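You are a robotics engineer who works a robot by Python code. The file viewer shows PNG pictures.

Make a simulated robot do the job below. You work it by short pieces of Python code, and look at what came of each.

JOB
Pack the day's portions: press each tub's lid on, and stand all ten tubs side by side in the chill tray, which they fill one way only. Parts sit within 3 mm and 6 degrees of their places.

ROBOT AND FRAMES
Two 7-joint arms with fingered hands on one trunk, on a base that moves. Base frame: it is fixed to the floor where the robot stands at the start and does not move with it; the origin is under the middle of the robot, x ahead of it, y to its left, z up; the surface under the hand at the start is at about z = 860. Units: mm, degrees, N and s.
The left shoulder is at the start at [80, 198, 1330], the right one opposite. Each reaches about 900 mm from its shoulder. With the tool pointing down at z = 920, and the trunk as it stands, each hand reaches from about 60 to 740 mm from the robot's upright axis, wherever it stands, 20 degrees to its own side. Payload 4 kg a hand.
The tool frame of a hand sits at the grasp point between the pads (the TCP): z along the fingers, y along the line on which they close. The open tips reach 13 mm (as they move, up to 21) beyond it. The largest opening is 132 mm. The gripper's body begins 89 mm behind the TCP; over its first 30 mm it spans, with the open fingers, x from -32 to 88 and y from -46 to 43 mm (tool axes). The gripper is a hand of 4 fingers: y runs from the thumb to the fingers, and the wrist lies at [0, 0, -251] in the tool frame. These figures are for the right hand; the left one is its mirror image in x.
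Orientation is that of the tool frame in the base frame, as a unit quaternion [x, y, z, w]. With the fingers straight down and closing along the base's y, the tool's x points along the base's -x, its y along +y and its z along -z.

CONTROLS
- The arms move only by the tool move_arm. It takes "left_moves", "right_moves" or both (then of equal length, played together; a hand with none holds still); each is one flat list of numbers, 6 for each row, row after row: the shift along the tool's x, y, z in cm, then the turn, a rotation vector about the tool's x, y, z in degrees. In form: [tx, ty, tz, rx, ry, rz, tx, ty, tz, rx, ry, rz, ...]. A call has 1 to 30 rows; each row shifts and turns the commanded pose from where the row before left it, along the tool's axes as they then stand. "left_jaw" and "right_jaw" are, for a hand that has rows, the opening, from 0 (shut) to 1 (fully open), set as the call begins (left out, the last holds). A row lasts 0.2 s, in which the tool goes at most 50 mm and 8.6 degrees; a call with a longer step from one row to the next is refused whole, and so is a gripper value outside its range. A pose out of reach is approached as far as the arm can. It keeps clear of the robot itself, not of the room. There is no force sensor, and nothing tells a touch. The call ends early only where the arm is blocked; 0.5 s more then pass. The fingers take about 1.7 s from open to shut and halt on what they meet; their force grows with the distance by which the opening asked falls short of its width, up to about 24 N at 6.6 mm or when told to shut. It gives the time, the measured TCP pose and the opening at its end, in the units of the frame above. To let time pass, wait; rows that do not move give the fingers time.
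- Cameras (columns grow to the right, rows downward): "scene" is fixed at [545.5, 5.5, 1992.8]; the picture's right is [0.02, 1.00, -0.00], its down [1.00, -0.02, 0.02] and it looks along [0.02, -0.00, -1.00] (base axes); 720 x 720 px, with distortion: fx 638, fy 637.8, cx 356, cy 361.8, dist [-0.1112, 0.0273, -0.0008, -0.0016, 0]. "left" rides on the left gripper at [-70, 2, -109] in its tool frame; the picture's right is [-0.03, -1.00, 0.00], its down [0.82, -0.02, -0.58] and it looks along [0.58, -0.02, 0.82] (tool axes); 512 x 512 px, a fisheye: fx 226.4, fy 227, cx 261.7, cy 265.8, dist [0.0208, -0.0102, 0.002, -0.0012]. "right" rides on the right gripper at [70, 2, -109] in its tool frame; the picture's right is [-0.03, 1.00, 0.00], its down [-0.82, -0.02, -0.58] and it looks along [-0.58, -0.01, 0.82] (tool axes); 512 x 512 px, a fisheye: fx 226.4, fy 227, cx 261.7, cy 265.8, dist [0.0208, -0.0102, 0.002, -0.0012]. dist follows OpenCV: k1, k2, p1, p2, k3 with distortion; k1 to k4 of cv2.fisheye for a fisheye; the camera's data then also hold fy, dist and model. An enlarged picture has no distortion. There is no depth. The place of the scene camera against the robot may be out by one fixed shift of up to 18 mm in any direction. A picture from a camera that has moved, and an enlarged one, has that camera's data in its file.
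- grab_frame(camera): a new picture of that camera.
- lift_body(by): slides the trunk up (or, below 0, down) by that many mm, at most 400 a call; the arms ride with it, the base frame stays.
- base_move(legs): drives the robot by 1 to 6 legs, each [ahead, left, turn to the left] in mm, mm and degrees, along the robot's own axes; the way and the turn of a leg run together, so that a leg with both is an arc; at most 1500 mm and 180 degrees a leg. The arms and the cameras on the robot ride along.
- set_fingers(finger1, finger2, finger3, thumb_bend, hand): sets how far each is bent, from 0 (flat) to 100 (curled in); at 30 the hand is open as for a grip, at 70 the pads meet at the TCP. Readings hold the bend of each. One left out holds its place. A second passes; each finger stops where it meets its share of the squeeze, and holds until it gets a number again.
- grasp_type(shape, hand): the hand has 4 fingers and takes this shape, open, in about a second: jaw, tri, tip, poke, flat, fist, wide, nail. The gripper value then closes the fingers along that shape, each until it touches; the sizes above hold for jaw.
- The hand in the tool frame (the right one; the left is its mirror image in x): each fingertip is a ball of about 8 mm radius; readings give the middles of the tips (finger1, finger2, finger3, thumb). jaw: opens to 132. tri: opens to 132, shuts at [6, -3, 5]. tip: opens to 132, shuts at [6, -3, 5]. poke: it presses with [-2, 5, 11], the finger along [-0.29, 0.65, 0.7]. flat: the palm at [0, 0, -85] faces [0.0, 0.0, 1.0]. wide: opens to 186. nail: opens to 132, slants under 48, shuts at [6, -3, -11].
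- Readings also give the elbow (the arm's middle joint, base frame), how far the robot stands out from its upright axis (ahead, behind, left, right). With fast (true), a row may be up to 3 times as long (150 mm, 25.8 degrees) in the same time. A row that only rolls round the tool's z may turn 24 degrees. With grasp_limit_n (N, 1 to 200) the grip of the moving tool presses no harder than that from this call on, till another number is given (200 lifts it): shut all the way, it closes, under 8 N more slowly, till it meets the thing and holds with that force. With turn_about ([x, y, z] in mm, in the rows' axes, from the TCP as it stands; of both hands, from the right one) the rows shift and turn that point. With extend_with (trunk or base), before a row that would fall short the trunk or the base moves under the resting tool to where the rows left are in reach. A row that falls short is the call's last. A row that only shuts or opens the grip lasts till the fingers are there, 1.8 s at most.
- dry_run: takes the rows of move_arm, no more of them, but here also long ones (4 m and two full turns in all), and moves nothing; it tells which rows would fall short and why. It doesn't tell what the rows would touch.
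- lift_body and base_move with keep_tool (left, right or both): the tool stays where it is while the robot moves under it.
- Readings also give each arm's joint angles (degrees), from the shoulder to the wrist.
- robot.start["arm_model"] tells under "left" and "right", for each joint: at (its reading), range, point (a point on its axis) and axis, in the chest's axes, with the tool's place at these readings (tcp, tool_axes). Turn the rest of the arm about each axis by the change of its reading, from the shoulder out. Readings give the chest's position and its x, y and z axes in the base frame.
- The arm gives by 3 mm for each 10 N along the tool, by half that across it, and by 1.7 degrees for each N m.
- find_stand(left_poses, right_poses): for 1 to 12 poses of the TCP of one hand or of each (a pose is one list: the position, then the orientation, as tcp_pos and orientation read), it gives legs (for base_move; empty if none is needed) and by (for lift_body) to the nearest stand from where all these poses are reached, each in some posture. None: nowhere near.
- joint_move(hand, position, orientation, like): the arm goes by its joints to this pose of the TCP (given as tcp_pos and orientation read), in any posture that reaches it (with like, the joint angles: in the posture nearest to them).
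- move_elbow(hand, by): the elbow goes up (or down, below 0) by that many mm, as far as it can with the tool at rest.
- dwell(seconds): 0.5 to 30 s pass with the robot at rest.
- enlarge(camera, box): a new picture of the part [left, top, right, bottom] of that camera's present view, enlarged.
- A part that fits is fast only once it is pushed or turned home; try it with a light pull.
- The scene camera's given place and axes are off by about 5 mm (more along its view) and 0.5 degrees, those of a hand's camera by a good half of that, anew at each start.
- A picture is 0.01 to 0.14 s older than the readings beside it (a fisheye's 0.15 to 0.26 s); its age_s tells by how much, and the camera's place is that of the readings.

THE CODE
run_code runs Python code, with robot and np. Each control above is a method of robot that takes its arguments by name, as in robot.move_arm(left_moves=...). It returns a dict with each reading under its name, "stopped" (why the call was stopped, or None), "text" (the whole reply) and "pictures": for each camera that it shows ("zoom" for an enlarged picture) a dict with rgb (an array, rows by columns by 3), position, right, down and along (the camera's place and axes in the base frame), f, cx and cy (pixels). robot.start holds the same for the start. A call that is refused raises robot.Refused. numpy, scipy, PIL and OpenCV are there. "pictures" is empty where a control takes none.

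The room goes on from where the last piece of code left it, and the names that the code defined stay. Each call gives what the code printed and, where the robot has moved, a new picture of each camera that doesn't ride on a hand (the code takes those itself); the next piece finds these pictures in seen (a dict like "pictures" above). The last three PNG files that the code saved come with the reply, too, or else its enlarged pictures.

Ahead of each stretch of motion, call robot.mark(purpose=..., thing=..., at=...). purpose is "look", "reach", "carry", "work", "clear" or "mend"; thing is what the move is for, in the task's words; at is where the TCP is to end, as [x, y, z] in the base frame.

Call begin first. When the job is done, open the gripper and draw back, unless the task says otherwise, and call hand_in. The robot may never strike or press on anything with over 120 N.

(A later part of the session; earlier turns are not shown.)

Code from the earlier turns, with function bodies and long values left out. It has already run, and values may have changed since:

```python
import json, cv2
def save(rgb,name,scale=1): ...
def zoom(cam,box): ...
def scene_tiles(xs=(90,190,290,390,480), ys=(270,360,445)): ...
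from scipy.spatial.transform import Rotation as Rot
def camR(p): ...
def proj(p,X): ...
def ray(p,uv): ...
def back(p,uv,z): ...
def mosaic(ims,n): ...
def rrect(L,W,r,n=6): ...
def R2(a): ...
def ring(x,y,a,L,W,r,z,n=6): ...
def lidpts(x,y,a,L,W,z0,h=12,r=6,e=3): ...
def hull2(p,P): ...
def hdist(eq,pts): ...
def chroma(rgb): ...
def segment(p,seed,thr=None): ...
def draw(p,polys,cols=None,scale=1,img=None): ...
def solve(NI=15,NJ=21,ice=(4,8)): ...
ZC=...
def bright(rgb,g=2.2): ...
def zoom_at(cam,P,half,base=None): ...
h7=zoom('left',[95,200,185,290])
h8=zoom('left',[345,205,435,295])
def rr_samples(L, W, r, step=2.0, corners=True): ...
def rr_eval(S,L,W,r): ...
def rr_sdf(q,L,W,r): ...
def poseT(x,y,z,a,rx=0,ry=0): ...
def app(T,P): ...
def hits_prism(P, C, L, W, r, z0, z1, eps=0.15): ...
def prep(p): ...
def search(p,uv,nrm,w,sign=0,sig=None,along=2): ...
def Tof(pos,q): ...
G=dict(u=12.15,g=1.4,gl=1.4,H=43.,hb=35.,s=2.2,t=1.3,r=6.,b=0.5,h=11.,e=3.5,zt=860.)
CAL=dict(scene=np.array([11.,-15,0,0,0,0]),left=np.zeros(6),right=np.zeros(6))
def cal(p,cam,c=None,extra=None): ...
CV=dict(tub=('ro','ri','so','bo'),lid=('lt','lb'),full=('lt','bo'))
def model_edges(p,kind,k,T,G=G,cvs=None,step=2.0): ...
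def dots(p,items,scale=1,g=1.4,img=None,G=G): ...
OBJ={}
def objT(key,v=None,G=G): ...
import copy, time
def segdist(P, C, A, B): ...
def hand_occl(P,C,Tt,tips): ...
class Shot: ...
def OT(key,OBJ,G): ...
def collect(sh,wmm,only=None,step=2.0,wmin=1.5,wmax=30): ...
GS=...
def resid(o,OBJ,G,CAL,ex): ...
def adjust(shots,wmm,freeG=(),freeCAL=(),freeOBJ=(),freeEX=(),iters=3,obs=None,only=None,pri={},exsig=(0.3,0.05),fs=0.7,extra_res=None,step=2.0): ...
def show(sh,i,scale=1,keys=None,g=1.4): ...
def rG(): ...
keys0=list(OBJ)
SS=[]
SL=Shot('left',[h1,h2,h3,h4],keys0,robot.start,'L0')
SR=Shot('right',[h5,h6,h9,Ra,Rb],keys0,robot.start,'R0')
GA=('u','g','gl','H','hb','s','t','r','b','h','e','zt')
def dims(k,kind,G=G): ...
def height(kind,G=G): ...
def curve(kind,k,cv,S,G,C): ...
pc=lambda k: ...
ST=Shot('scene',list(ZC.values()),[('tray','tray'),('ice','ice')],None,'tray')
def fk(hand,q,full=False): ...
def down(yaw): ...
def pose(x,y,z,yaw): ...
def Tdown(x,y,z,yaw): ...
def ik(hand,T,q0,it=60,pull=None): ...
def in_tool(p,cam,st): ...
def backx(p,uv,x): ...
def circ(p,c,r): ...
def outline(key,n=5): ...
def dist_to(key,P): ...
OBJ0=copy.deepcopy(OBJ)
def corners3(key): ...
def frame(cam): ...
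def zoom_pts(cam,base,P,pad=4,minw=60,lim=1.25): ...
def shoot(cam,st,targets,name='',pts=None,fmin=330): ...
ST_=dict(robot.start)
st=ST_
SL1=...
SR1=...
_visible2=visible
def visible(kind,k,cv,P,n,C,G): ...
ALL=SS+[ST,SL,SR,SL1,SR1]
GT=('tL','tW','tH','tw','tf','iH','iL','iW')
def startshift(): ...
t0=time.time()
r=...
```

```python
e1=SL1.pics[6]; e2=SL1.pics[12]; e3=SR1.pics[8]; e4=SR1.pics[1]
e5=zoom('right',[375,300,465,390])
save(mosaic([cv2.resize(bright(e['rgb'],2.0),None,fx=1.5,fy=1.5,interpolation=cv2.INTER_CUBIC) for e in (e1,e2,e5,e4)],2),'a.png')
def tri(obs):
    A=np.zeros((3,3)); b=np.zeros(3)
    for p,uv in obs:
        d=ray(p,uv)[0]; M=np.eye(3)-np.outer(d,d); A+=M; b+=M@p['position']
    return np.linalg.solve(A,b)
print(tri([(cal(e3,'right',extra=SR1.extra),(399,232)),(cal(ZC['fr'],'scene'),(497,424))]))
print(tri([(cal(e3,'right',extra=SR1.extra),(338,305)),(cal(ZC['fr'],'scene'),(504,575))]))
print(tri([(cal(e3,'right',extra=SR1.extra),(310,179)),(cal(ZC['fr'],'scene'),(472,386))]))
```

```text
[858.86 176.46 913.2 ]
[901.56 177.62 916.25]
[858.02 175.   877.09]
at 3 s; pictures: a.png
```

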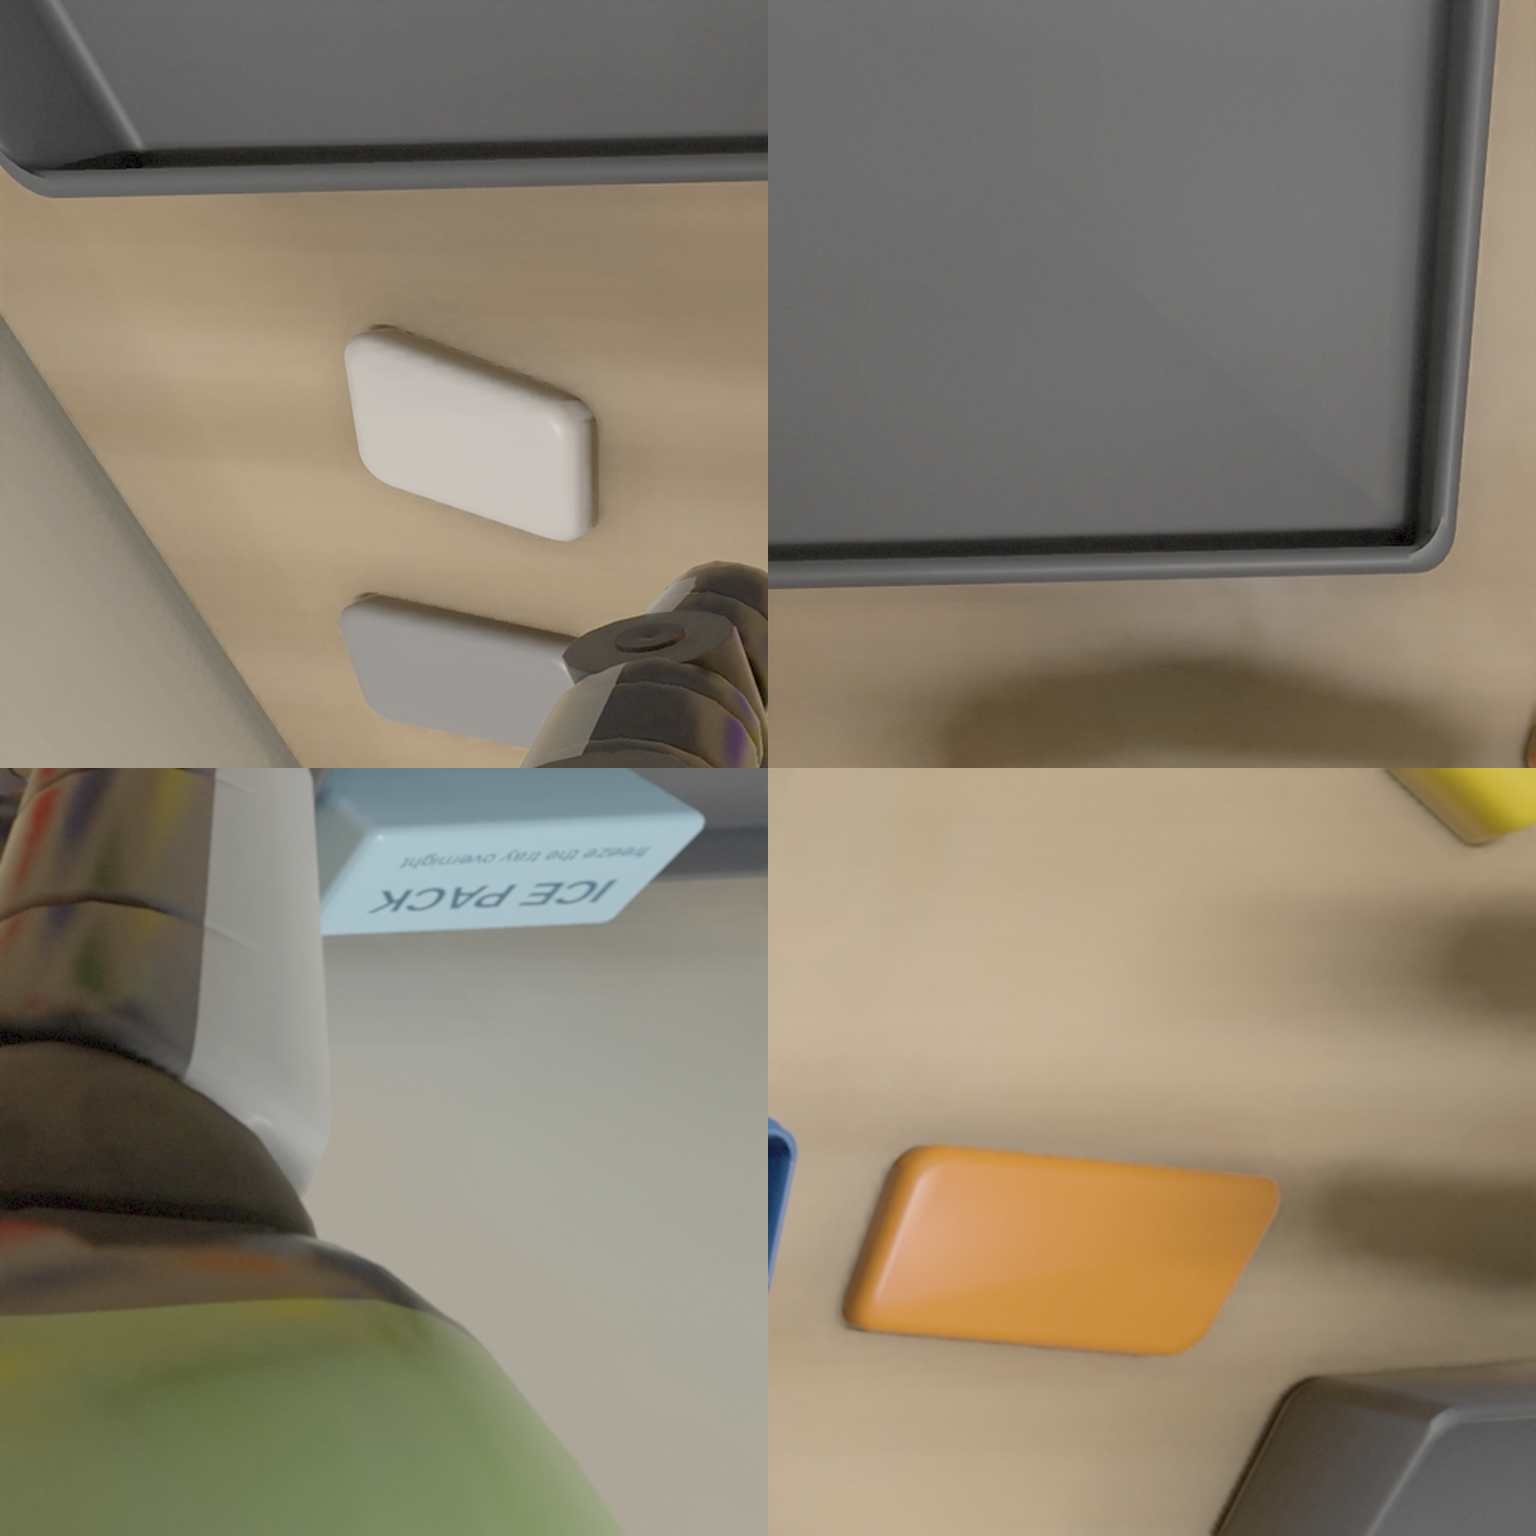

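```python
_curve2=curve
G.update(tbi=1.,tfi=0.); GS.update(tbi=(1,2),tfi=(0,1),tf=(14,6),tH=(40,8),iH=(57,8),u=(12,0.005))
def curve(kind,k,cv,S,G,C):
    P,tg,n=_curve2(kind,k,cv,S,G,C)
    if kind=='tray' and cv=='tb': P=P-np.c_[n*G['tbi'],np.zeros(len(n))]
    if kind=='tray' and cv=='tf': P=P-np.c_[n*G['tfi'],np.zeros(len(n))]
    return P,tg,n
G.update(tf=15.,tH=41.,iH=57.,tL=253.2,tW=181.2); OBJ['tray','tray'][:2]=[812.3,204.3]; OBJ['ice','ice'][:2]=[882,129.8]
SR1.pics.append(e5)
TK=[('tray','tray'),('ice','ice')]
GT=('tL','tW','tH','tw','tf','iH','iL','iW','tbi','tfi')
for w in (2.5,2,1.5,1.2,1,.8,.6):
    r=adjust([ST,SL1,SR1,SR],w,freeG=GT,freeOBJ=TK,only=TK,iters=2,step=3)
    print(w,r['n'],round(r['med'],2),{k:round(G[k],1) for k in GT},OBJ[TK[0]],OBJ[TK[1]])
save(mosaic([show(SL1,i,g=2) for i in (6,12)]+[show(SR1,i,g=2) for i in (1,8,9)]+[cv2.resize(show(ST,i,g=2),(512,512),interpolation=cv2.INTER_AREA) for i in range(4)],3),'a.png')
```

```text
2.5 1106 1.03 {'tL': np.float64(253.7), 'tW': np.float64(181.6), 'tH': np.float64(38.2), 'tw': np.float64(3.7), 'tf': np.float64(16.5), 'iH': np.float64(58.2), 'iL': np.float64(95.0), 'iW': np.float64(46.4), 'tbi': np.float64(0.7), 'tfi': np.float64(2.3)} [813.07 204.91  92.52] [882.51 129.78  92.52]
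2 1125 0.46 {'tL': np.float64(253.4), 'tW': np.float64(181.2), 'tH': np.float64(37.3), 'tw': np.float64(4.1), 'tf': np.float64(17.4), 'iH': np.float64(58.2), 'iL': np.float64(95.0), 'iW': np.float64(46.7), 'tbi': np.float64(0.7), 'tfi': np.float64(2.8)} [813.33 205.1   92.5 ] [882.37 129.78  92.54]
1.5 1131 0.32 {'tL': np.float64(253.1), 'tW': np.float64(180.8), 'tH': np.float64(37.1), 'tw': np.float64(4.4), 'tf': np.float64(17.5), 'iH': np.float64(58.2), 'iL': np.float64(95.0), 'iW': np.float64(46.7), 'tbi': np.float64(0.7), 'tfi': np.float64(2.7)} [813.39 205.08  92.51] [882.37 129.79  92.53]
1.2 1126 0.28 {'tL': np.float64(253.1), 'tW': np.float64(180.7), 'tH': np.float64(37.2), 'tw': np.float64(4.4), 'tf': np.float64(17.4), 'iH': np.float64(58.2), 'iL': np.float64(95.0), 'iW': np.float64(46.7), 'tbi': np.float64(0.7), 'tfi': np.float64(2.6)} [813.38 205.05  92.52] [882.37 129.79  92.53]
1 1125 0.27 {'tL': np.float64(253.1), 'tW': np.float64(180.7), 'tH': np.float64(37.2), 'tw': np.float64(4.4), 'tf': np.float64(17.4), 'iH': np.float64(58.2), 'iL': np.float64(95.0), 'iW': np.float64(46.7), 'tbi': np.float64(0.7), 'tfi': np.float64(2.6)} [813.37 205.04  92.52] [882.38 129.79  92.54]
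0.8 1110 0.26 {'tL': np.float64(253.1), 'tW': np.float64(180.6), 'tH': np.float64(37.2), 'tw': np.float64(4.4), 'tf': np.float64(17.3), 'iH': np.float64(58.2), 'iL': np.float64(95.0), 'iW': np.float64(46.7), 'tbi': np.float64(0.7), 'tfi': np.float64(2.5)} [813.36 205.03  92.52] [882.38 129.79  92.54]
0.6 1097 0.24 {'tL': np.float64(253.0), 'tW': np.float64(180.6), 'tH': np.float64(37.3), 'tw': np.float64(4.5), 'tf': np.float64(17.3), 'iH': np.float64(58.2), 'iL': np.float64(95.0), 'iW': np.float64(46.6), 'tbi': np.float64(0.7), 'tfi': np.float64(2.5)} [813.34 205.    92.53] [882.39 129.79  92.54]
at 3 s; pictures: a.png
```

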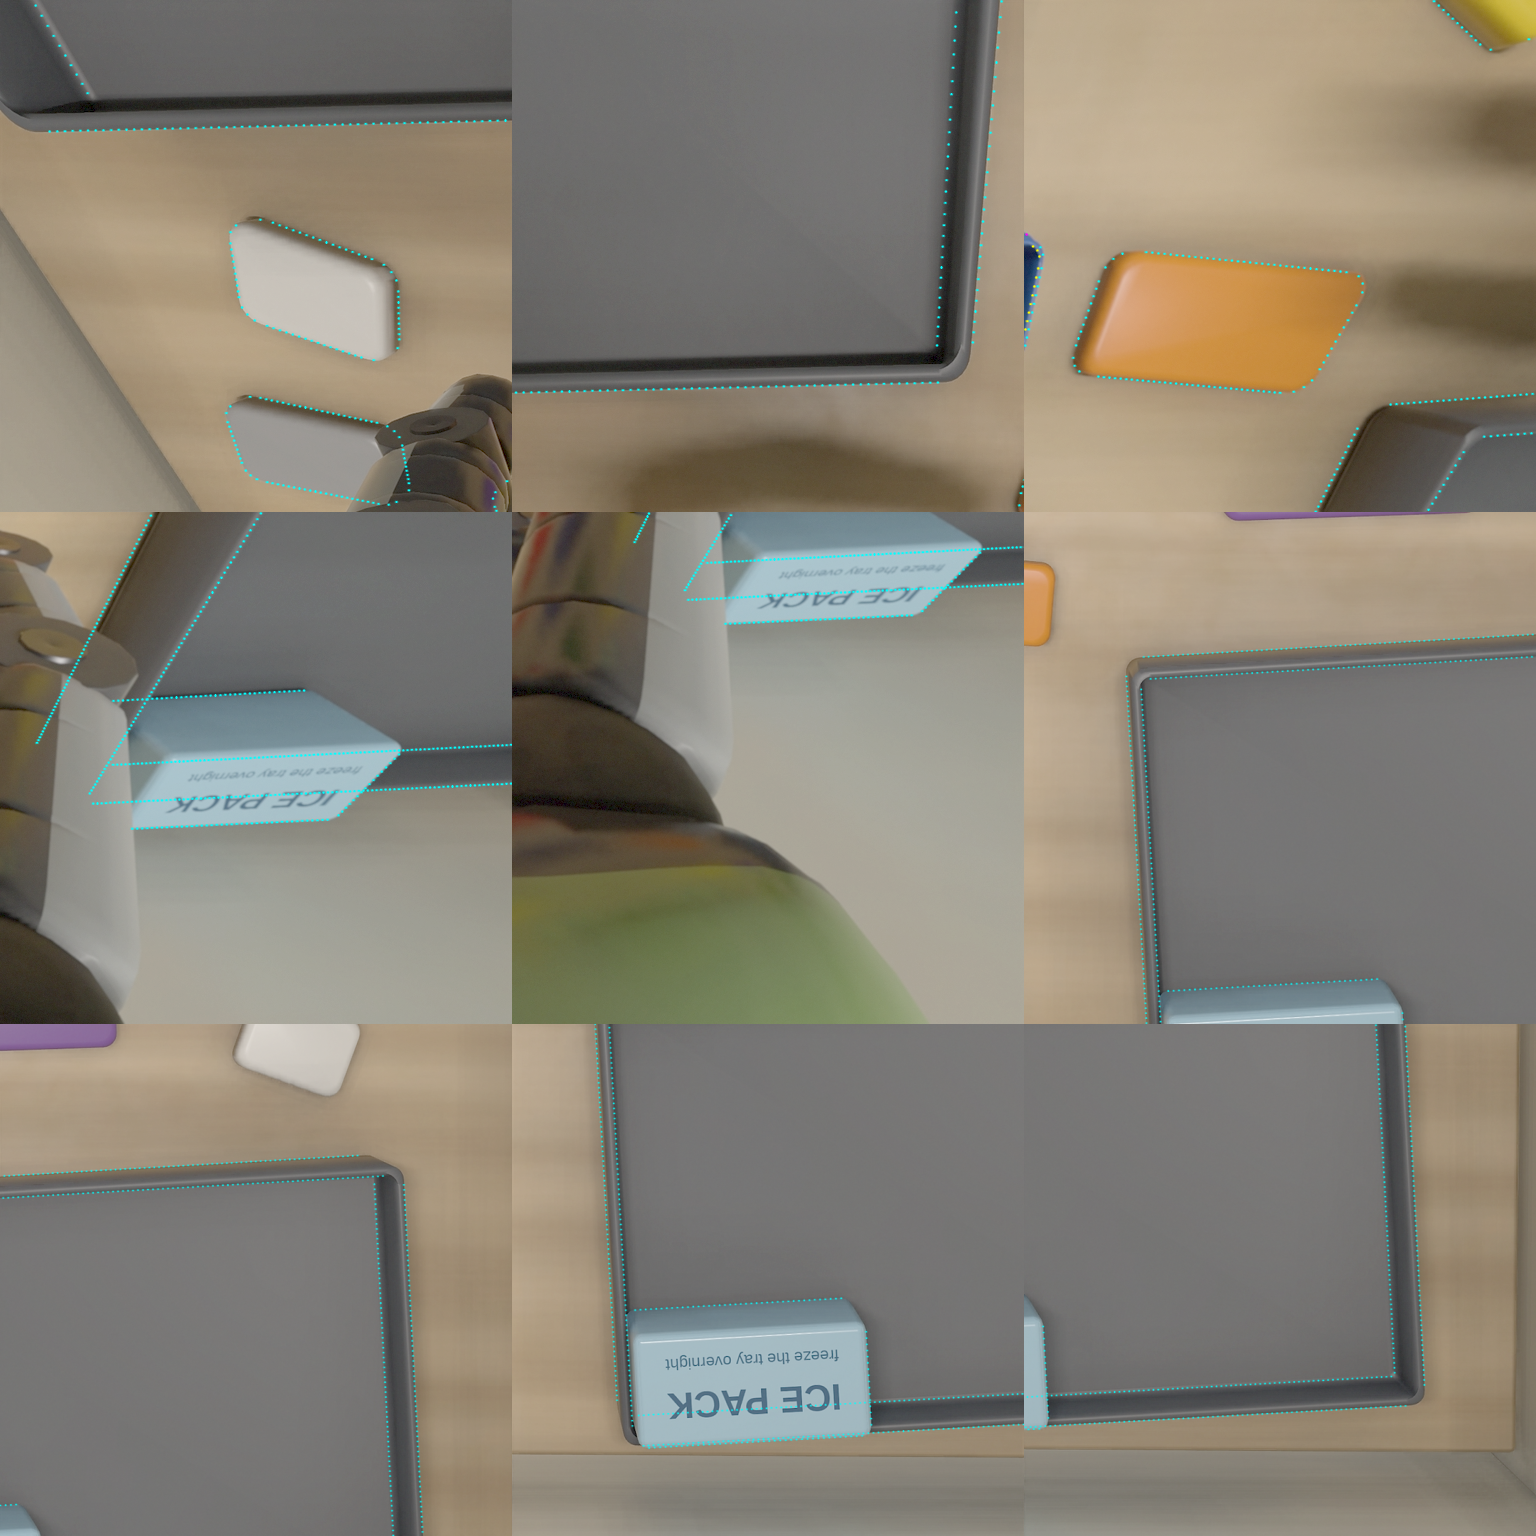

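```python
for w in (.6,.5):
    r=adjust(ALL,w,freeG=GA+GT,freeCAL=CAL,freeOBJ=list(OBJ),freeEX=[SL,SR,SL1,SR1],exsig=(3,.08),iters=2,extra_res=startshift,step=3)
print(rG()); print(CAL); print([s.extra for s in (SL,SR,SL1,SR1)])
lib6=r'''
def wrap(a,p=360): return (a+p/2)%p-p/2
def meas(hand,s=None):
    s=s or st; R=Rot.from_quat(s[hand+'_orientation']).as_matrix()
    yaw=np.degrees(np.arctan2(-R[1,0],-R[0,0])); yaw=CMD[hand][3]+wrap(yaw-CMD[hand][3])
    return np.r_[s[hand+'_tcp_pos'],yaw]
def tilt(hand,s=None):
    s=s or st; return np.degrees(Rot.from_quat(s[hand+'_orientation']).as_matrix()[:2,2])
def prof(d,v,ramp=(.35,.75),out=None):
    """fractions per row of a move of size d, top speed v per row"""
    out=ramp if out is None else out
    for n in range(1,60):
        w=np.ones(n)
        for i,x in enumerate(ramp):
            if i<n: w[i]=min(w[i],x)
        for i,x in enumerate(out):
            if i<n: w[n-1-i]=min(w[n-1-i],x)
        if w.sum()*v>=d-1e-6: return w/w.sum()
def plan(hand,segs,start=None):
    """segs: (target xyz+yaw, speed mm/row, overlap rows); returns the poses after each row"""
    cur=np.array(CMD[hand] if start is None else start,float); p0=cur.copy(); D=np.zeros((90,4)); end=0
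    for sg in segs:
        if isinstance(sg,int): end+=sg; continue
        tg,v,ov=sg[:3]; tg=np.array([c if t is None else t for t,c in zip(tg,cur)],float); d=tg-cur
        size=max(np.linalg.norm(d[:3])/v,abs(d[3])/8.4)
        if size<1e-6: continue
        w=prof(size,1.,*sg[3:]); s0=max(end-ov,0); D[s0:s0+len(w)]+=w[:,None]*d; end=max(end,s0+len(w)); cur=tg
    return p0+np.cumsum(D[:end],0)
def rows_of(hand,P):
    prev=np.array(CMD[hand],float); rows=[]
    for q in P:
        d=q-prev; t=down(prev[3]).inv().apply(d[:3])/10
        rows+=list(t)+[0,0,-d[3]]; prev=q
    return [float(x) for x in rows]
LOG=[]
def args_of(paths):
    n=max(len(P) for P in paths.values()); kw={}
    for h,P in paths.items():
        P=np.array(P,float); P=np.r_[P,np.repeat(P[-1:],n-len(P),0)]; kw[h+'_moves']=rows_of(h,P)
    return kw
def dry(**paths):
    r=robot.dry_run(**args_of(paths)); return r['text']
def go(jaw={},limit=None,quiet=False,**paths):
    global st
    kw=args_of(paths)
    for h,w in jaw.items(): kw[h+'_jaw']=float(np.clip(w/132.,0,1))
    if limit: kw['grasp_limit_n']=limit
    r=robot.move_arm(**kw); st={k:v for k,v in r.items() if k!='pictures'}
    for h,P in paths.items():
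        CMD[h]=np.array(P[-1],float)
        if not quiet: print(h,'rows',len(kw[h+'_moves'])//6,'cmd',CMD[h].round(1),'off',(meas(h)-CMD[h]).round(2),'tilt',tilt(h).round(2),'w',st[h+'_gripper_width'],'q',np.round(st[h+'_joint angles']).astype(int),'zc',st['chest position'][2])
    LOG.append((copy.deepcopy(CMD),st))
    if r['stopped']: print('STOPPED',r['stopped'],r['text']); raise RuntimeError('stopped')
    return st
def chestT(s=None):
    s=s or st; T=np.eye(4); T[:3,:3]=np.array(s['chest axes']).T; T[:3,3]=s['chest position']; return T
def simq(hand,P,q=None):
    q=np.array(st[hand+'_joint angles']) if q is None else q; Ci=np.linalg.inv(chestT()); out=[]
    for p in P:
        q,e=ik(hand,Ci@Tdown(*p),q); out.append((q.copy(),e,app(chestT(),fk(hand,q,True)[1])))
    return out
def tipz(width): return 13-(width/2+8-41)**2/136.
'''
exec(lib6)
CMD=dict(left=np.array([657.7,101.9,986.7,0.]),right=np.array([750.7,-162.7,986.6,0.]))
def jinfo(hand,seq):
    cur=CMD[hand].copy(); q=None
    for nm,key,yaw,z in seq:
        tg=np.r_[(OBJ[key][:2] if isinstance(key,tuple) else key),z,yaw]
        o=simq(hand,np.linspace(cur,tg,15)[1:],q); q=o[-1][0]; cur=tg
        print(hand,nm,tg.round(0),q.round(0),'err',round(max(x[1] for x in o),1),'max y of arm',round(max(x[2][1:5,1].max() for x in o)))
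def LT(k,a,b): return [(k+' lid',('lid',k),a,880),(k+' tub',('tub',k),b,915)]
jinfo('right',LT('red',72,101)+LT('blue',0,91)+LT('orange',84,26)+LT('pink',-2,92)+LT('yellow',65,-47))
jinfo('left',LT('white',159,141)+LT('green',181,172)+LT('teal',177,190)+LT('purple',91,124)+LT('grey',77,57))
```

```text
{'u': 12.0, 'g': 1.2, 'gl': 1.01, 'H': 41.41, 'hb': 32.49, 's': 2.17, 't': 0.91, 'r': 7.26, 'b': 1.29, 'h': 10.19, 'e': 4.03, 'zt': 858.74, 'tL': 252.9, 'tW': 180.51, 'tH': 36.98, 'tw': 4.4, 'tf': 16.85, 'tr': 3.0, 'iH': 57.67, 'iL': 95.0, 'iW': 46.65, 'ir': 3.0, 'tbi': 0.66, 'tfi': 2.45}
{'scene': array([ 11.64, -13.94, -12.82,  -0.35,  -0.07,   0.29]), 'left': array([-1.35, -0.83,  0.35,  0.28,  0.04,  0.09]), 'right': array([-0.96,  0.14, -1.5 , -0.17,  0.01,  0.08])}
[array([ 1.18, -0.35, -0.14, -0.04,  0.01,  0.  ]), array([ 1.63, -0.54, -0.58,  0.02,  0.04,  0.03]), array([ 0.28, -0.06, -0.17,  0.04, -0.04, -0.01]), array([-0.34,  0.09,  0.34, -0.02, -0.06, -0.04])]
right red lid [792. -88. 880.  72.] [-23.  -6.  60.  50. 132. 131.  -7.] err 0.0 max y of arm -165
right red tub [ 764. -279.  915.  101.] [  3. -28.  84.  51. 130. 135. -64.] err 0.0 max y of arm -174
right blue lid [ 868. -361.  880.    0.] [ 12.  11.  45.  47. 134. 129.  32.] err 0.0 max y of arm -252
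right blue tub [ 696. -106.  915.   91.] [-26. -35.  81.  64. 126. 140. -29.] err 0.0 max y of arm -192
right orange lid [698.  -1. 880.  84.] [-39. -16.  64.  57. 130. 134.  -4.] err 0.0 max y of arm -127
right orange tub [ 683. -415.  915.   26.] [ 28. -37.  80.  67. 125. 142. -19.] err 0.0 max y of arm -147
right pink lid [ 814. -445.  880.   -2.] [ 23.   3.  51.  50. 132. 131.  21.] err 0.0 max y of arm -215
right pink tub [ 642. -255.  915.   92.] [ -1. -61.  87.  82. 129. 136. -52.] err 0.0 max y of arm -235
right yellow lid [589.  24. 880.  65.] [-54. -28.  63.  73. 126. 140.  25.] err 0.0 max y of arm -134
right yellow tub [ 557. -388.  915.  -47.] [ 37. -58.  68. 103. 120. 148.  40.] err 0.0 max y of arm -157
left white lid [665. 296. 880. 159.] [ 29. -17.  34. 100. 106. 164. -34.] err 0.0 max y of arm 206
left white tub [520. 144. 915. 141.] [  3. -52.  34. 136. 106. 163. -26.] err 0.0 max y of arm 198
left green lid [530. 229. 880. 181.] [ 32. -38.  21. 133. 110. 159. -11.] err 0.0 max y of arm 137
left green tub [ 566. -120.  915.  172.] [-54. -30.  59.  89. 106. 164.  62.] err 0.0 max y of arm 215
left teal lid [523. 331. 880. 177.] [ 54. -52.  63.  97. 127. 139. -21.] err 0.0 max y of arm 218
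left teal tub [491. -13. 915. 190.] [-54. -52.  51. 119. 109. 161.  83.] err 0.0 max y of arm 245
left purple lid [643. 165. 880.  91.] [  6. -55.  76.  84. 132. 132. -54.] err 0.0 max y of arm 240
left purple tub [ 530. -239.  915.  124.] [-69. -12.  58.  68. 117. 151.  40.] err 0.0 max y of arm 222
left grey lid [602. 324. 880.  77.] [  41.  -51.   81.   74.  133.  130. -100.] err 0.0 max y of arm 233
left grey tub [ 861. -221.  915.   57.] [-37.  46.  23.  24. 143. 113. -33.] err 0.0 max y of arm 179
at 3 s; pictures: none, as the robot has not moved
```

```python
lib7=r'''
KN=dict(w=[20,35,59,132],a1=[14,12,8,-6],a2=[22,17,9,-17])
def hand_spheres(hand,width):
    y=width/2+8; z=tipz(width); a1=np.interp(width,KN['w'],KN['a1']); a2=np.interp(width,KN['w'],KN['a2']); S=[]
    for x in(-18,18):
        for s in(-1,1):
            S+=[(x,s*y,z,8),(x,s*(y+a1/2),z-11,8.5),(x,s*(y+a1),z-22,10),(x,s*(y+(a1+a2)/2),z-37,10),(x,s*(y+a2),z-52,11)]
    c=1 if hand=='right' else -1
    S+=[(0,0,-120,50),(0,0,-190,50),(0,0,-251,50),(c*72,0,-112,18)]
    return np.array(S,float)
def obj_dist(key,X):
    T=OT(key,OBJ,G); q=app(np.linalg.inv(T),X); L,W=dims(key[1],key[0])
    if key[0]=='tray':
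        d=np.abs(rr_sdf(q[:,:2],L+4.4,W+4.4,5))-2.2; dz=q[:,2]-G['tH']
        wall=np.where((d>0)|(dz>0),np.hypot(np.maximum(d,0),np.maximum(dz,0)),np.maximum(d,dz))
        return np.where(rr_sdf(q[:,:2],L,W,3)<0,np.minimum(wall,q[:,2]-G['tf']),wall)
    d=rr_sdf(q[:,:2],L,W,7); dz=q[:,2]-height(key[0])
    return np.where((d>0)|(dz>0),np.hypot(np.maximum(d,0),np.maximum(dz,0)),np.maximum(d,dz))
def clear(hand,P,width,skip=(),held=None,start=None):
    """least distances along a path; held: points in the tool frame"""
    P=np.r_[[CMD[hand] if start is None else start],P]; Q=np.concatenate([np.linspace(a,b,4)[1:] for a,b in zip(P[:-1],P[1:])])
    S=np.concatenate([hand_spheres(hand,w) for w in np.atleast_1d(width)])
    if held is not None: S=np.r_[S,np.c_[held,np.zeros(len(held))]]
    X=np.concatenate([app(Tdown(*q),S[:,:3]) for q in Q]); r=np.tile(S[:,3],len(Q))
    out={k[1]+'_'+k[0]:(obj_dist(k,X)-r).min() for k in OBJ if k not in skip and k[0]!='held'}
    out['front']=(925+.018*(X[:,1]+828)-X[:,0]-r).min(); out['leftwall']=(408-.018*(X[:,0]-337)-X[:,1]-r).min()
    return {k:round(float(v),1) for k,v in sorted(out.items(),key=lambda x:x[1])[:4]}
'''
exec(lib7)
k='red'; v=OBJ['lid',k]; W=dims(k,'lid')[1]
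P=plan('right',[((v[0],v[1],None,v[2]),35,0),((None,None,905,None),22,5)])
print(P.round(0)); print(clear('right',P,W+14)); print(dry(right=P))
robot.mark(purpose='reach',thing='red lid',at=[v[0],v[1],880])
go(right=P,jaw={'right':W+14})
print(st['right_fingertips'],st['right_bend'])
s=shoot('right',st,[('lid','red'),('tub','blue'),('tub','grey'),('tub','red'),('lid','orange'),('tray','tray')],'R2'); SR2=s
save(s.base['rgb'],'a.png',2); save(mosaic([show(s,i) for i in range(len(s.pics))],3),'b.png')
```

```text
[[ 752. -160.  987.    3.]
 [ 756. -154.  987.    9.]
 [ 760. -146.  987.   16.]
 [ 765. -137.  987.   24.]
 [ 769. -129.  987.   32.]
 [ 774. -121.  987.   40.]
 [ 778. -113.  980.   48.]
 [ 782. -105.  965.   56.]
 [ 787.  -97.  946.   64.]
 [ 790.  -91.  926.   70.]
 [ 792.  -88.  912.   72.]
 [ 792.  -88.  905.   72.]]
{'blue_tub': 14.4, 'red_lid': 19.6, 'orange_lid': 44.8, 'grey_tub': 67.1}
every row is in reach
right fingertips at the last pose, as now bent (base frame): [[714.0, -83.0, 901.0], [725.0, -48.0, 901.0], [866.0, -93.0, 901.0], [855.0, -128.0, 901.0]]
right rows 12 cmd [791.9 -87.8 905.   72.3] off [-1.19  1.1   0.9  -0.1 ] tilt [-0.23  0.12] w 72.8 q [-22  -8  68  47 130 135 -10] zc 1330.7
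[[18.1, 43.2, 5.4], [-18.5, 44.4, 5.9], [-17.7, -44.4, 5.9], [18.0, -44.6, 4.9]] [48.0, 48.0, 48.0, 48.0]
at 6 s; pictures: scene, a.png, b.png
```

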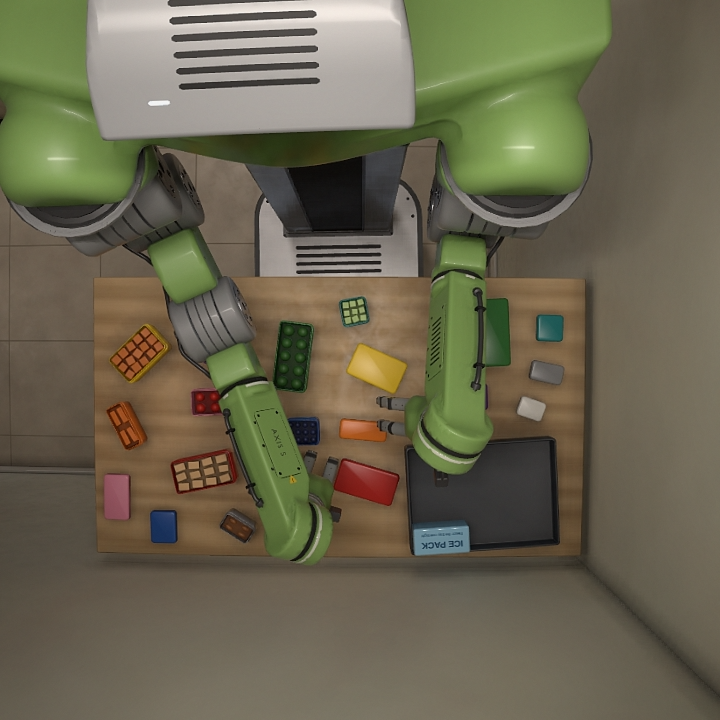

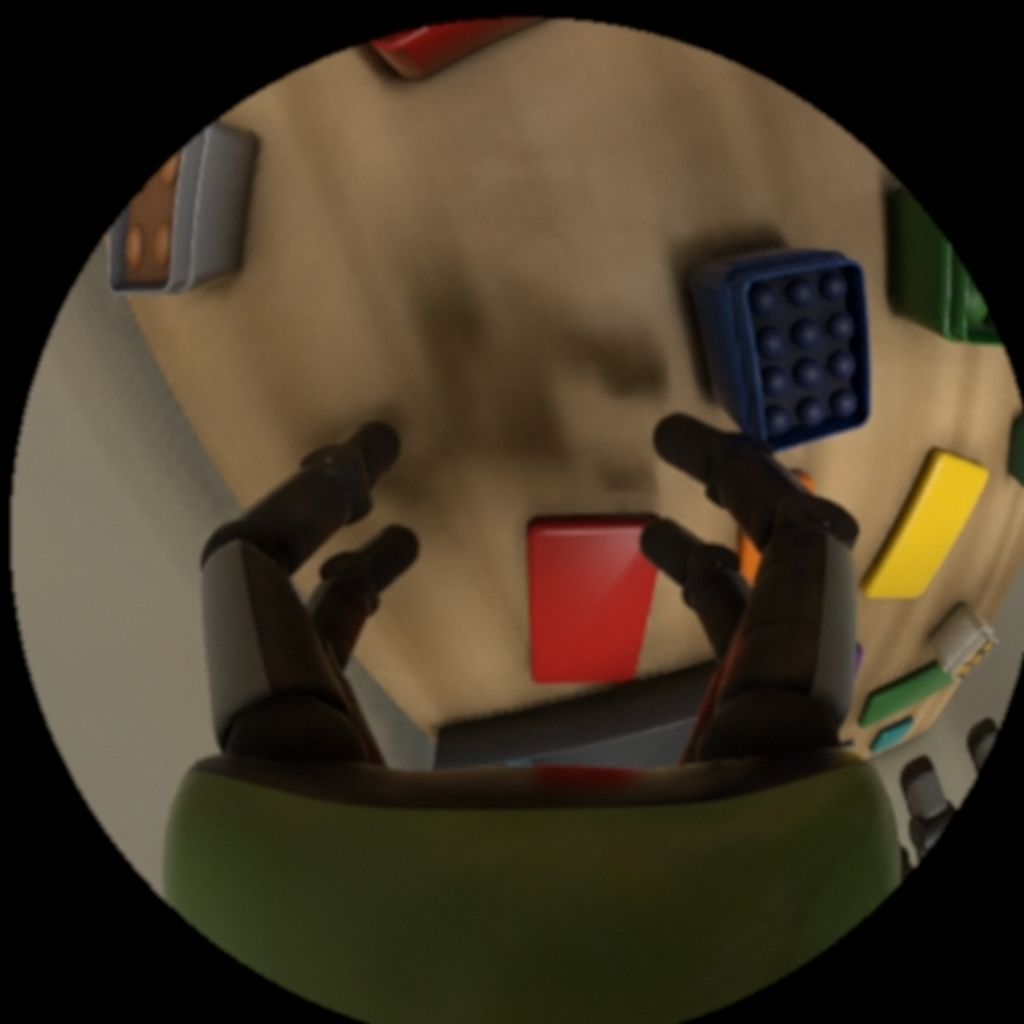

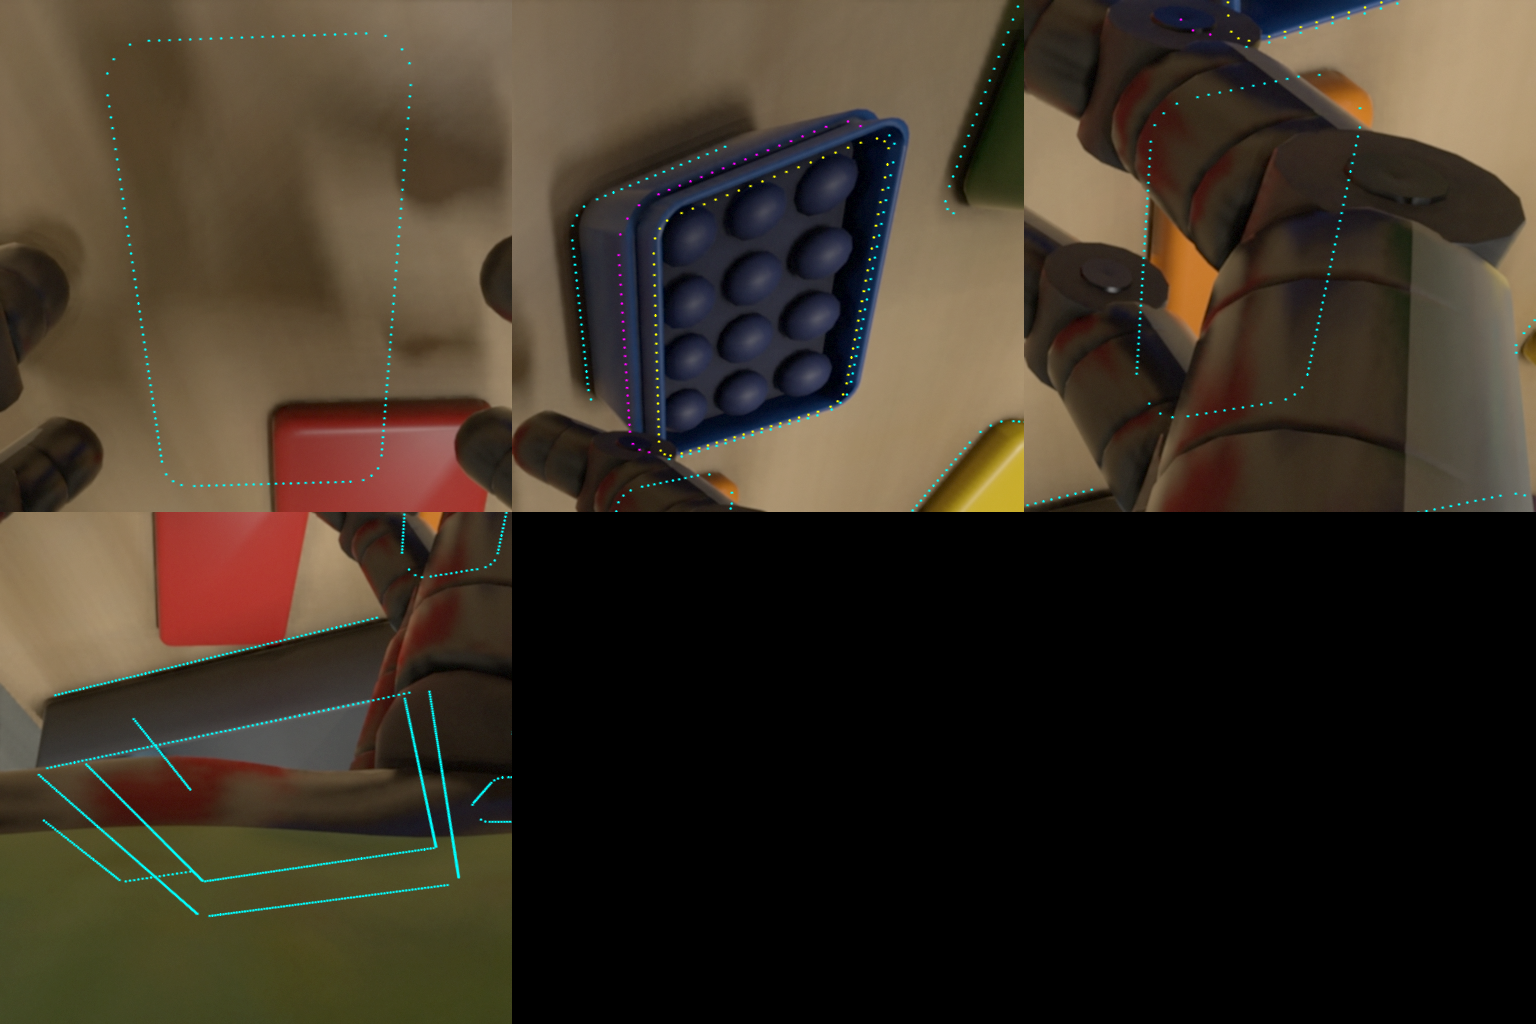

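```python
Sn=frame('scene')
q=back(cal(Sn,'scene'),[(366,482)],866)[0]; print(q)
OBJ['lid','red'][:2]=q[:2]
for s_ in (SL,SR,SL1,SR1): s_.skip.add(('lid','red'))
ALL=[s_ for s_ in ALL if s_.name!='lidred']
sc=shoot('scene',st,[('lid','red')],'S2'); sc.keys=[('lid','red'),('lid','orange')]
for w in (4,3,2,1,.6): r=adjust([sc],w,freeOBJ=[('lid','red')],only=[('lid','red')])
print(OBJ['lid','red'],r['med'])
s=SR2; s.pics=s.pics[1:]+shoot('right',st,[('lid','red'),('lid','yellow'),('tub','green')],'x').pics+[zoom('right',[40,50,150,160])]
for w in (3,2,1.2,.8,.5): r=adjust([s],w,freeEX=[s],exsig=(2,.2),iters=2)
print(r['n'],r['med'],s.extra)
f1=zoom('right',[95,190,225,320]); f2=zoom('right',[310,185,440,315])
save(mosaic([show(s,i) for i in range(len(s.pics))][:6],3),'b.png')
q1=in_tool(f1,'right',st); q2=in_tool(f2,'right',st)
save(mosaic([draw(q,[circ(q,np.array([x,sg*44.4,5.4]),8) for x in(-18,18)],img=bright(q['rgb'],2)) for q,sg in((q1,-1),(q2,1))],2),'a.png',1.5)
pc=cal(Sn,'scene'); save(draw(pc,[np.c_[outline(k),np.full(len(outline(k)),G['zt']+(height(k[0]) if k[0]!='tray' else 37))] for k in OBJ],scale=2.5)[650:1450,200:1500],'c.png')
```

```text
[789.15   2.79 866.  ]
[789.8    3.48  72.34] 0.19343130555962246
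<string>:10: RuntimeWarning: invalid value encountered in arccos
788 0.4830333411922595 [ 0.52  1.42 -1.31  0.01 -0.13  0.03]
at 6 s; pictures: b.png, a.png, c.png
```

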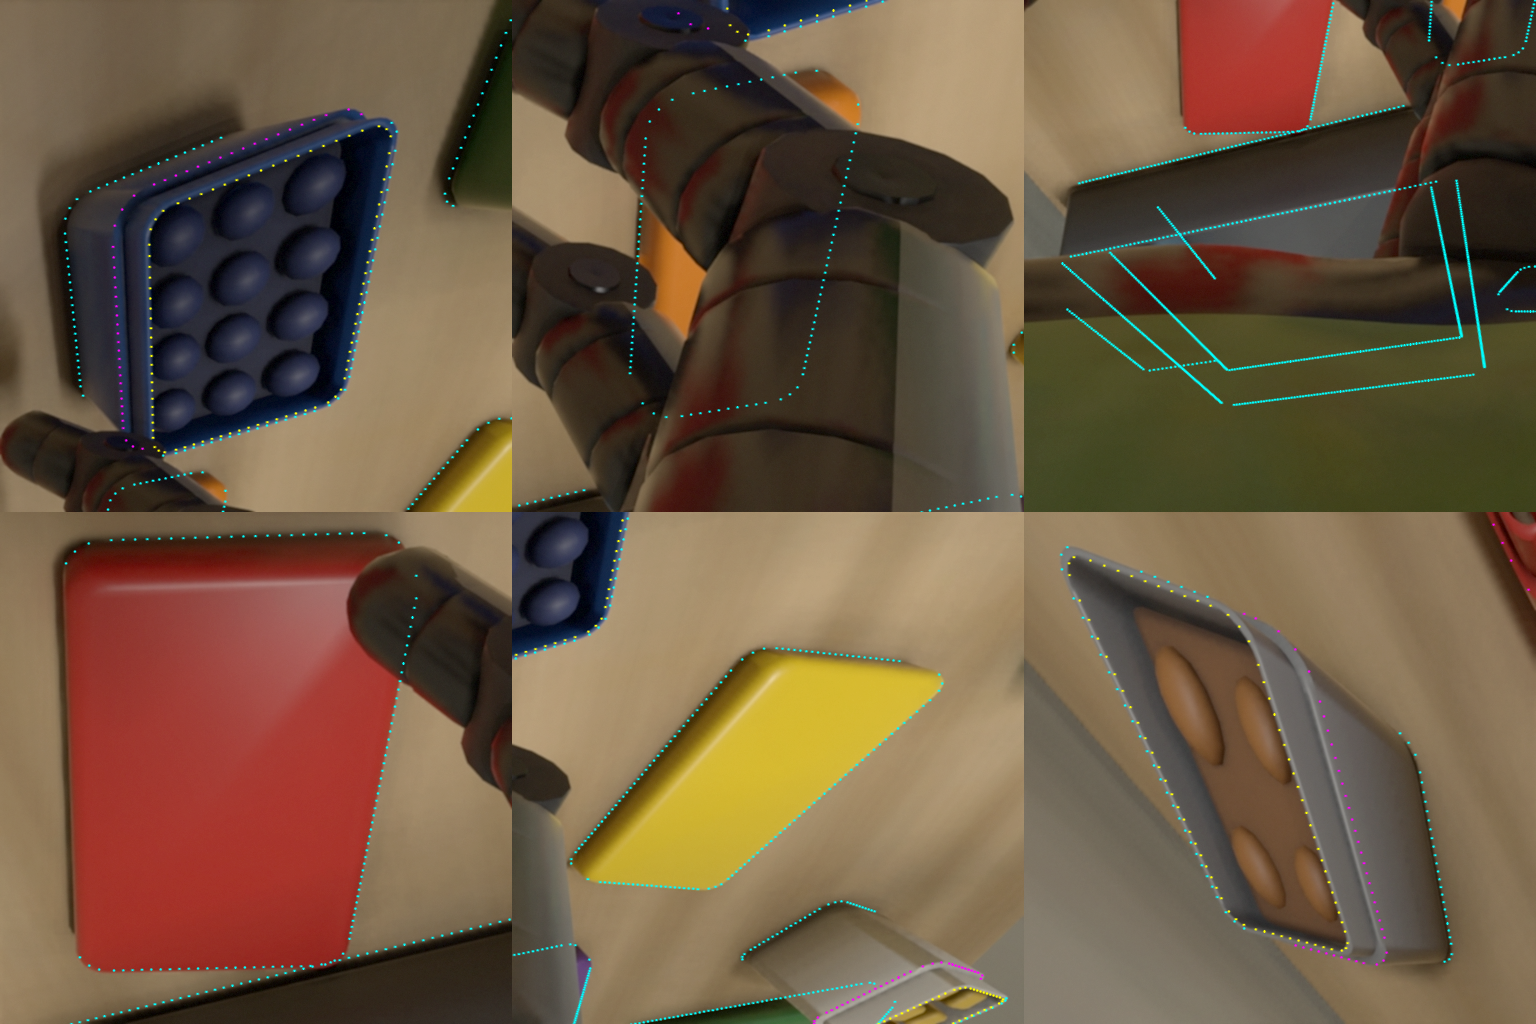

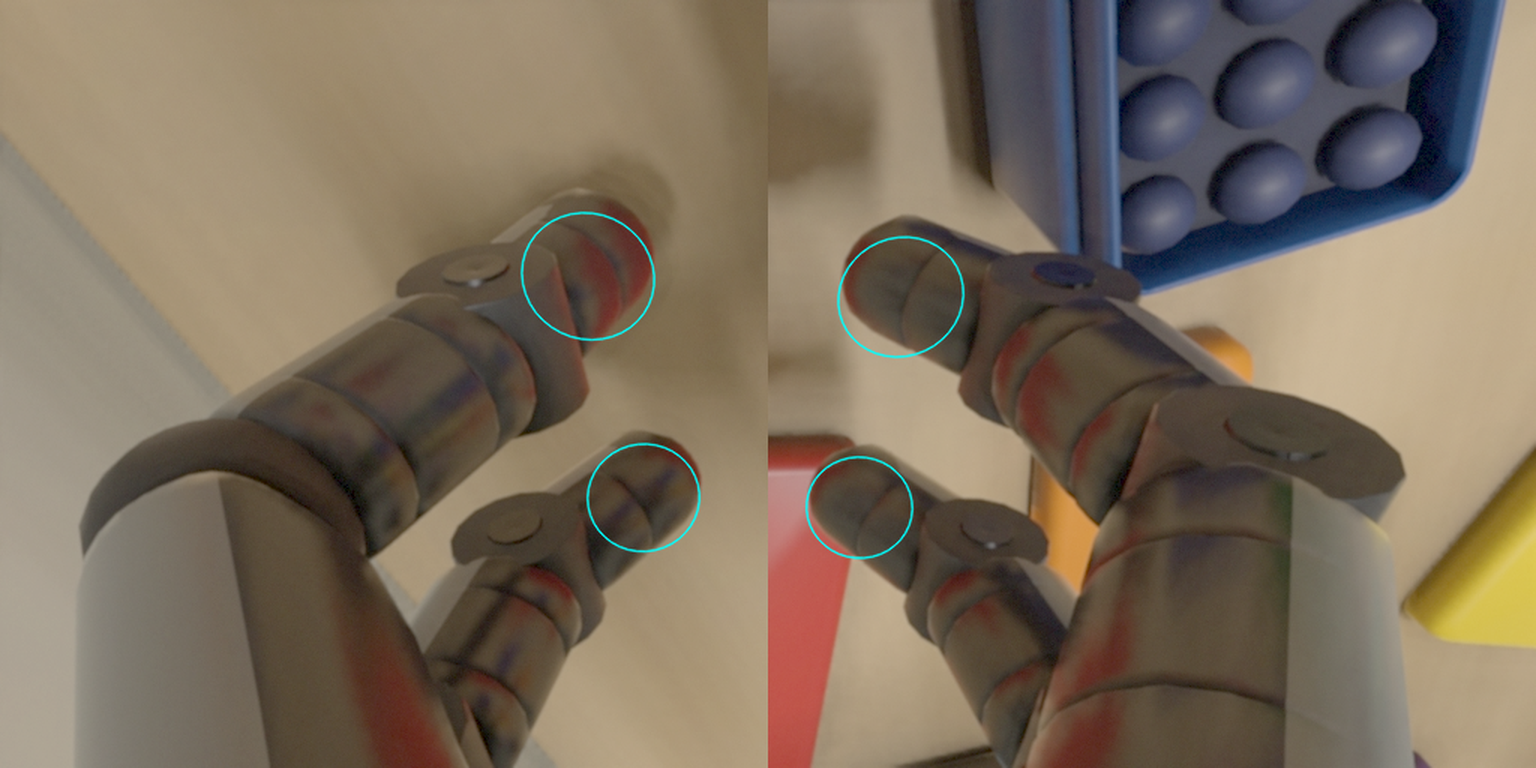

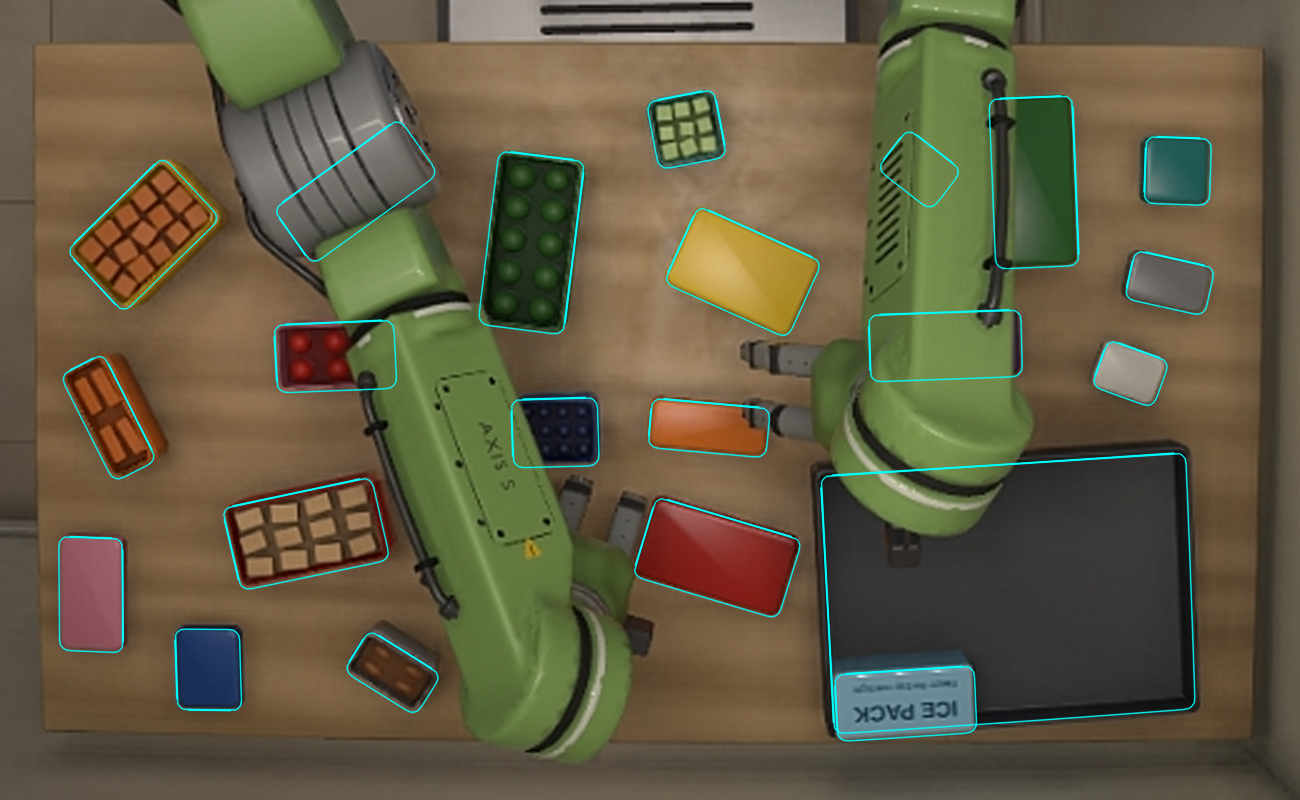

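```python
SR2.pics.append(zoom('right',[395,215,505,325]))
ALL=[s_ for s_ in ALL if s_ not in (sc,SR2)]+[sc,SR2]; HS=[SL1,SR1,SR2]
def startshift(): return np.concatenate([(SL.extra-SR.extra)[:3]/0.5,[SL.extra[2]/.4]]+[s_.extra[:3]/.4 for s_ in HS])
def fullfit(ws=(.6,.5),freeG=('zt',)):
    for w in ws:
        r=adjust(ALL,w,freeG=freeG,freeCAL=CAL,freeOBJ=[k for k in OBJ if k[0] in CV],freeEX=[SL,SR]+HS,exsig=(3,.08),iters=2,extra_res=startshift,step=3)
    print(r['n'],round(r['med'],2),'zt',round(G['zt'],2),CAL); print([s_.extra for s_ in [SL,SR]+HS]); return r
r=fullfit()
q1=in_tool(f1,'right',st); q2=in_tool(f2,'right',st); print(q1['position'])
def pair(q,uvn,uvf):
    qf=dict(q); qf['position']=q['position']+[36,0,0]
    return tri([(q,np.array(uvn)/1.5),(qf,np.array(uvf)/1.5)])
a_=pair(q1,(475,269),(513,525)); b_=pair(q2,(294,273),(217,531)); print('distal joints',a_,b_)
print('middle',backx(q2,[np.array((515,432))/1.5],b_[0]+1))
print('tips',pair(q1,(588,252),(645,487)),pair(q2,(138,275),(97,500)))
q7=in_tool(h7,'left',robot.start); q8=in_tool(h8,'left',robot.start)
def pairL(q,uvn,uvf):
    qf=dict(q); qf['position']=q['position']-[36,0,0]
    return tri([(q,uvn),(qf,uvf)])
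print('left open distal',q7['position'],pairL(q7,(215,198),(325,440)),pairL(q8,(270,198),(154,432)))
print('left tips',pairL(q7,(294,185),(367,390)),pairL(q8,(186,187),(107,382)))
```

```text
8238 0.35 zt 859.05 {'scene': array([ 12.34, -15.15, -12.63,  -0.34,  -0.09,   0.29]), 'left': array([-0.15, -1.22, -0.17,  0.29,  0.04,  0.08]), 'right': array([-2.05,  0.52, -0.92, -0.18, -0.01,  0.05])}
[array([ 1.23, -0.42, -0.02, -0.04,  0.01,  0.  ]), array([ 1.67, -0.62, -0.1 ,  0.05,  0.03,  0.03]), array([ 0.3 , -0.11, -0.05,  0.04, -0.04, -0.01]), array([-0.39,  0.07,  0.82,  0.01, -0.07, -0.05]), array([ 0.03,  0.08, -0.72, -0.04, -0.05,  0.01])]
[  71.92   -0.61 -110.49]
distal joints [ 25.85 -54.69 -10.03] [ 30.02  52.21 -16.32]
middle [[ 31.02  54.57 -49.73]]
tips [ 22.69 -43.21   1.08] [22.9  41.82  0.27]
left open distal [ -70.99    0.76 -109.03] [-27.15  67.35 -16.87] [-28.67 -68.98 -18.89]
left tips [-17.85  73.63   6.89] [-18.38 -75.71   5.82]
at 6 s; pictures: 126_zoom.png
```

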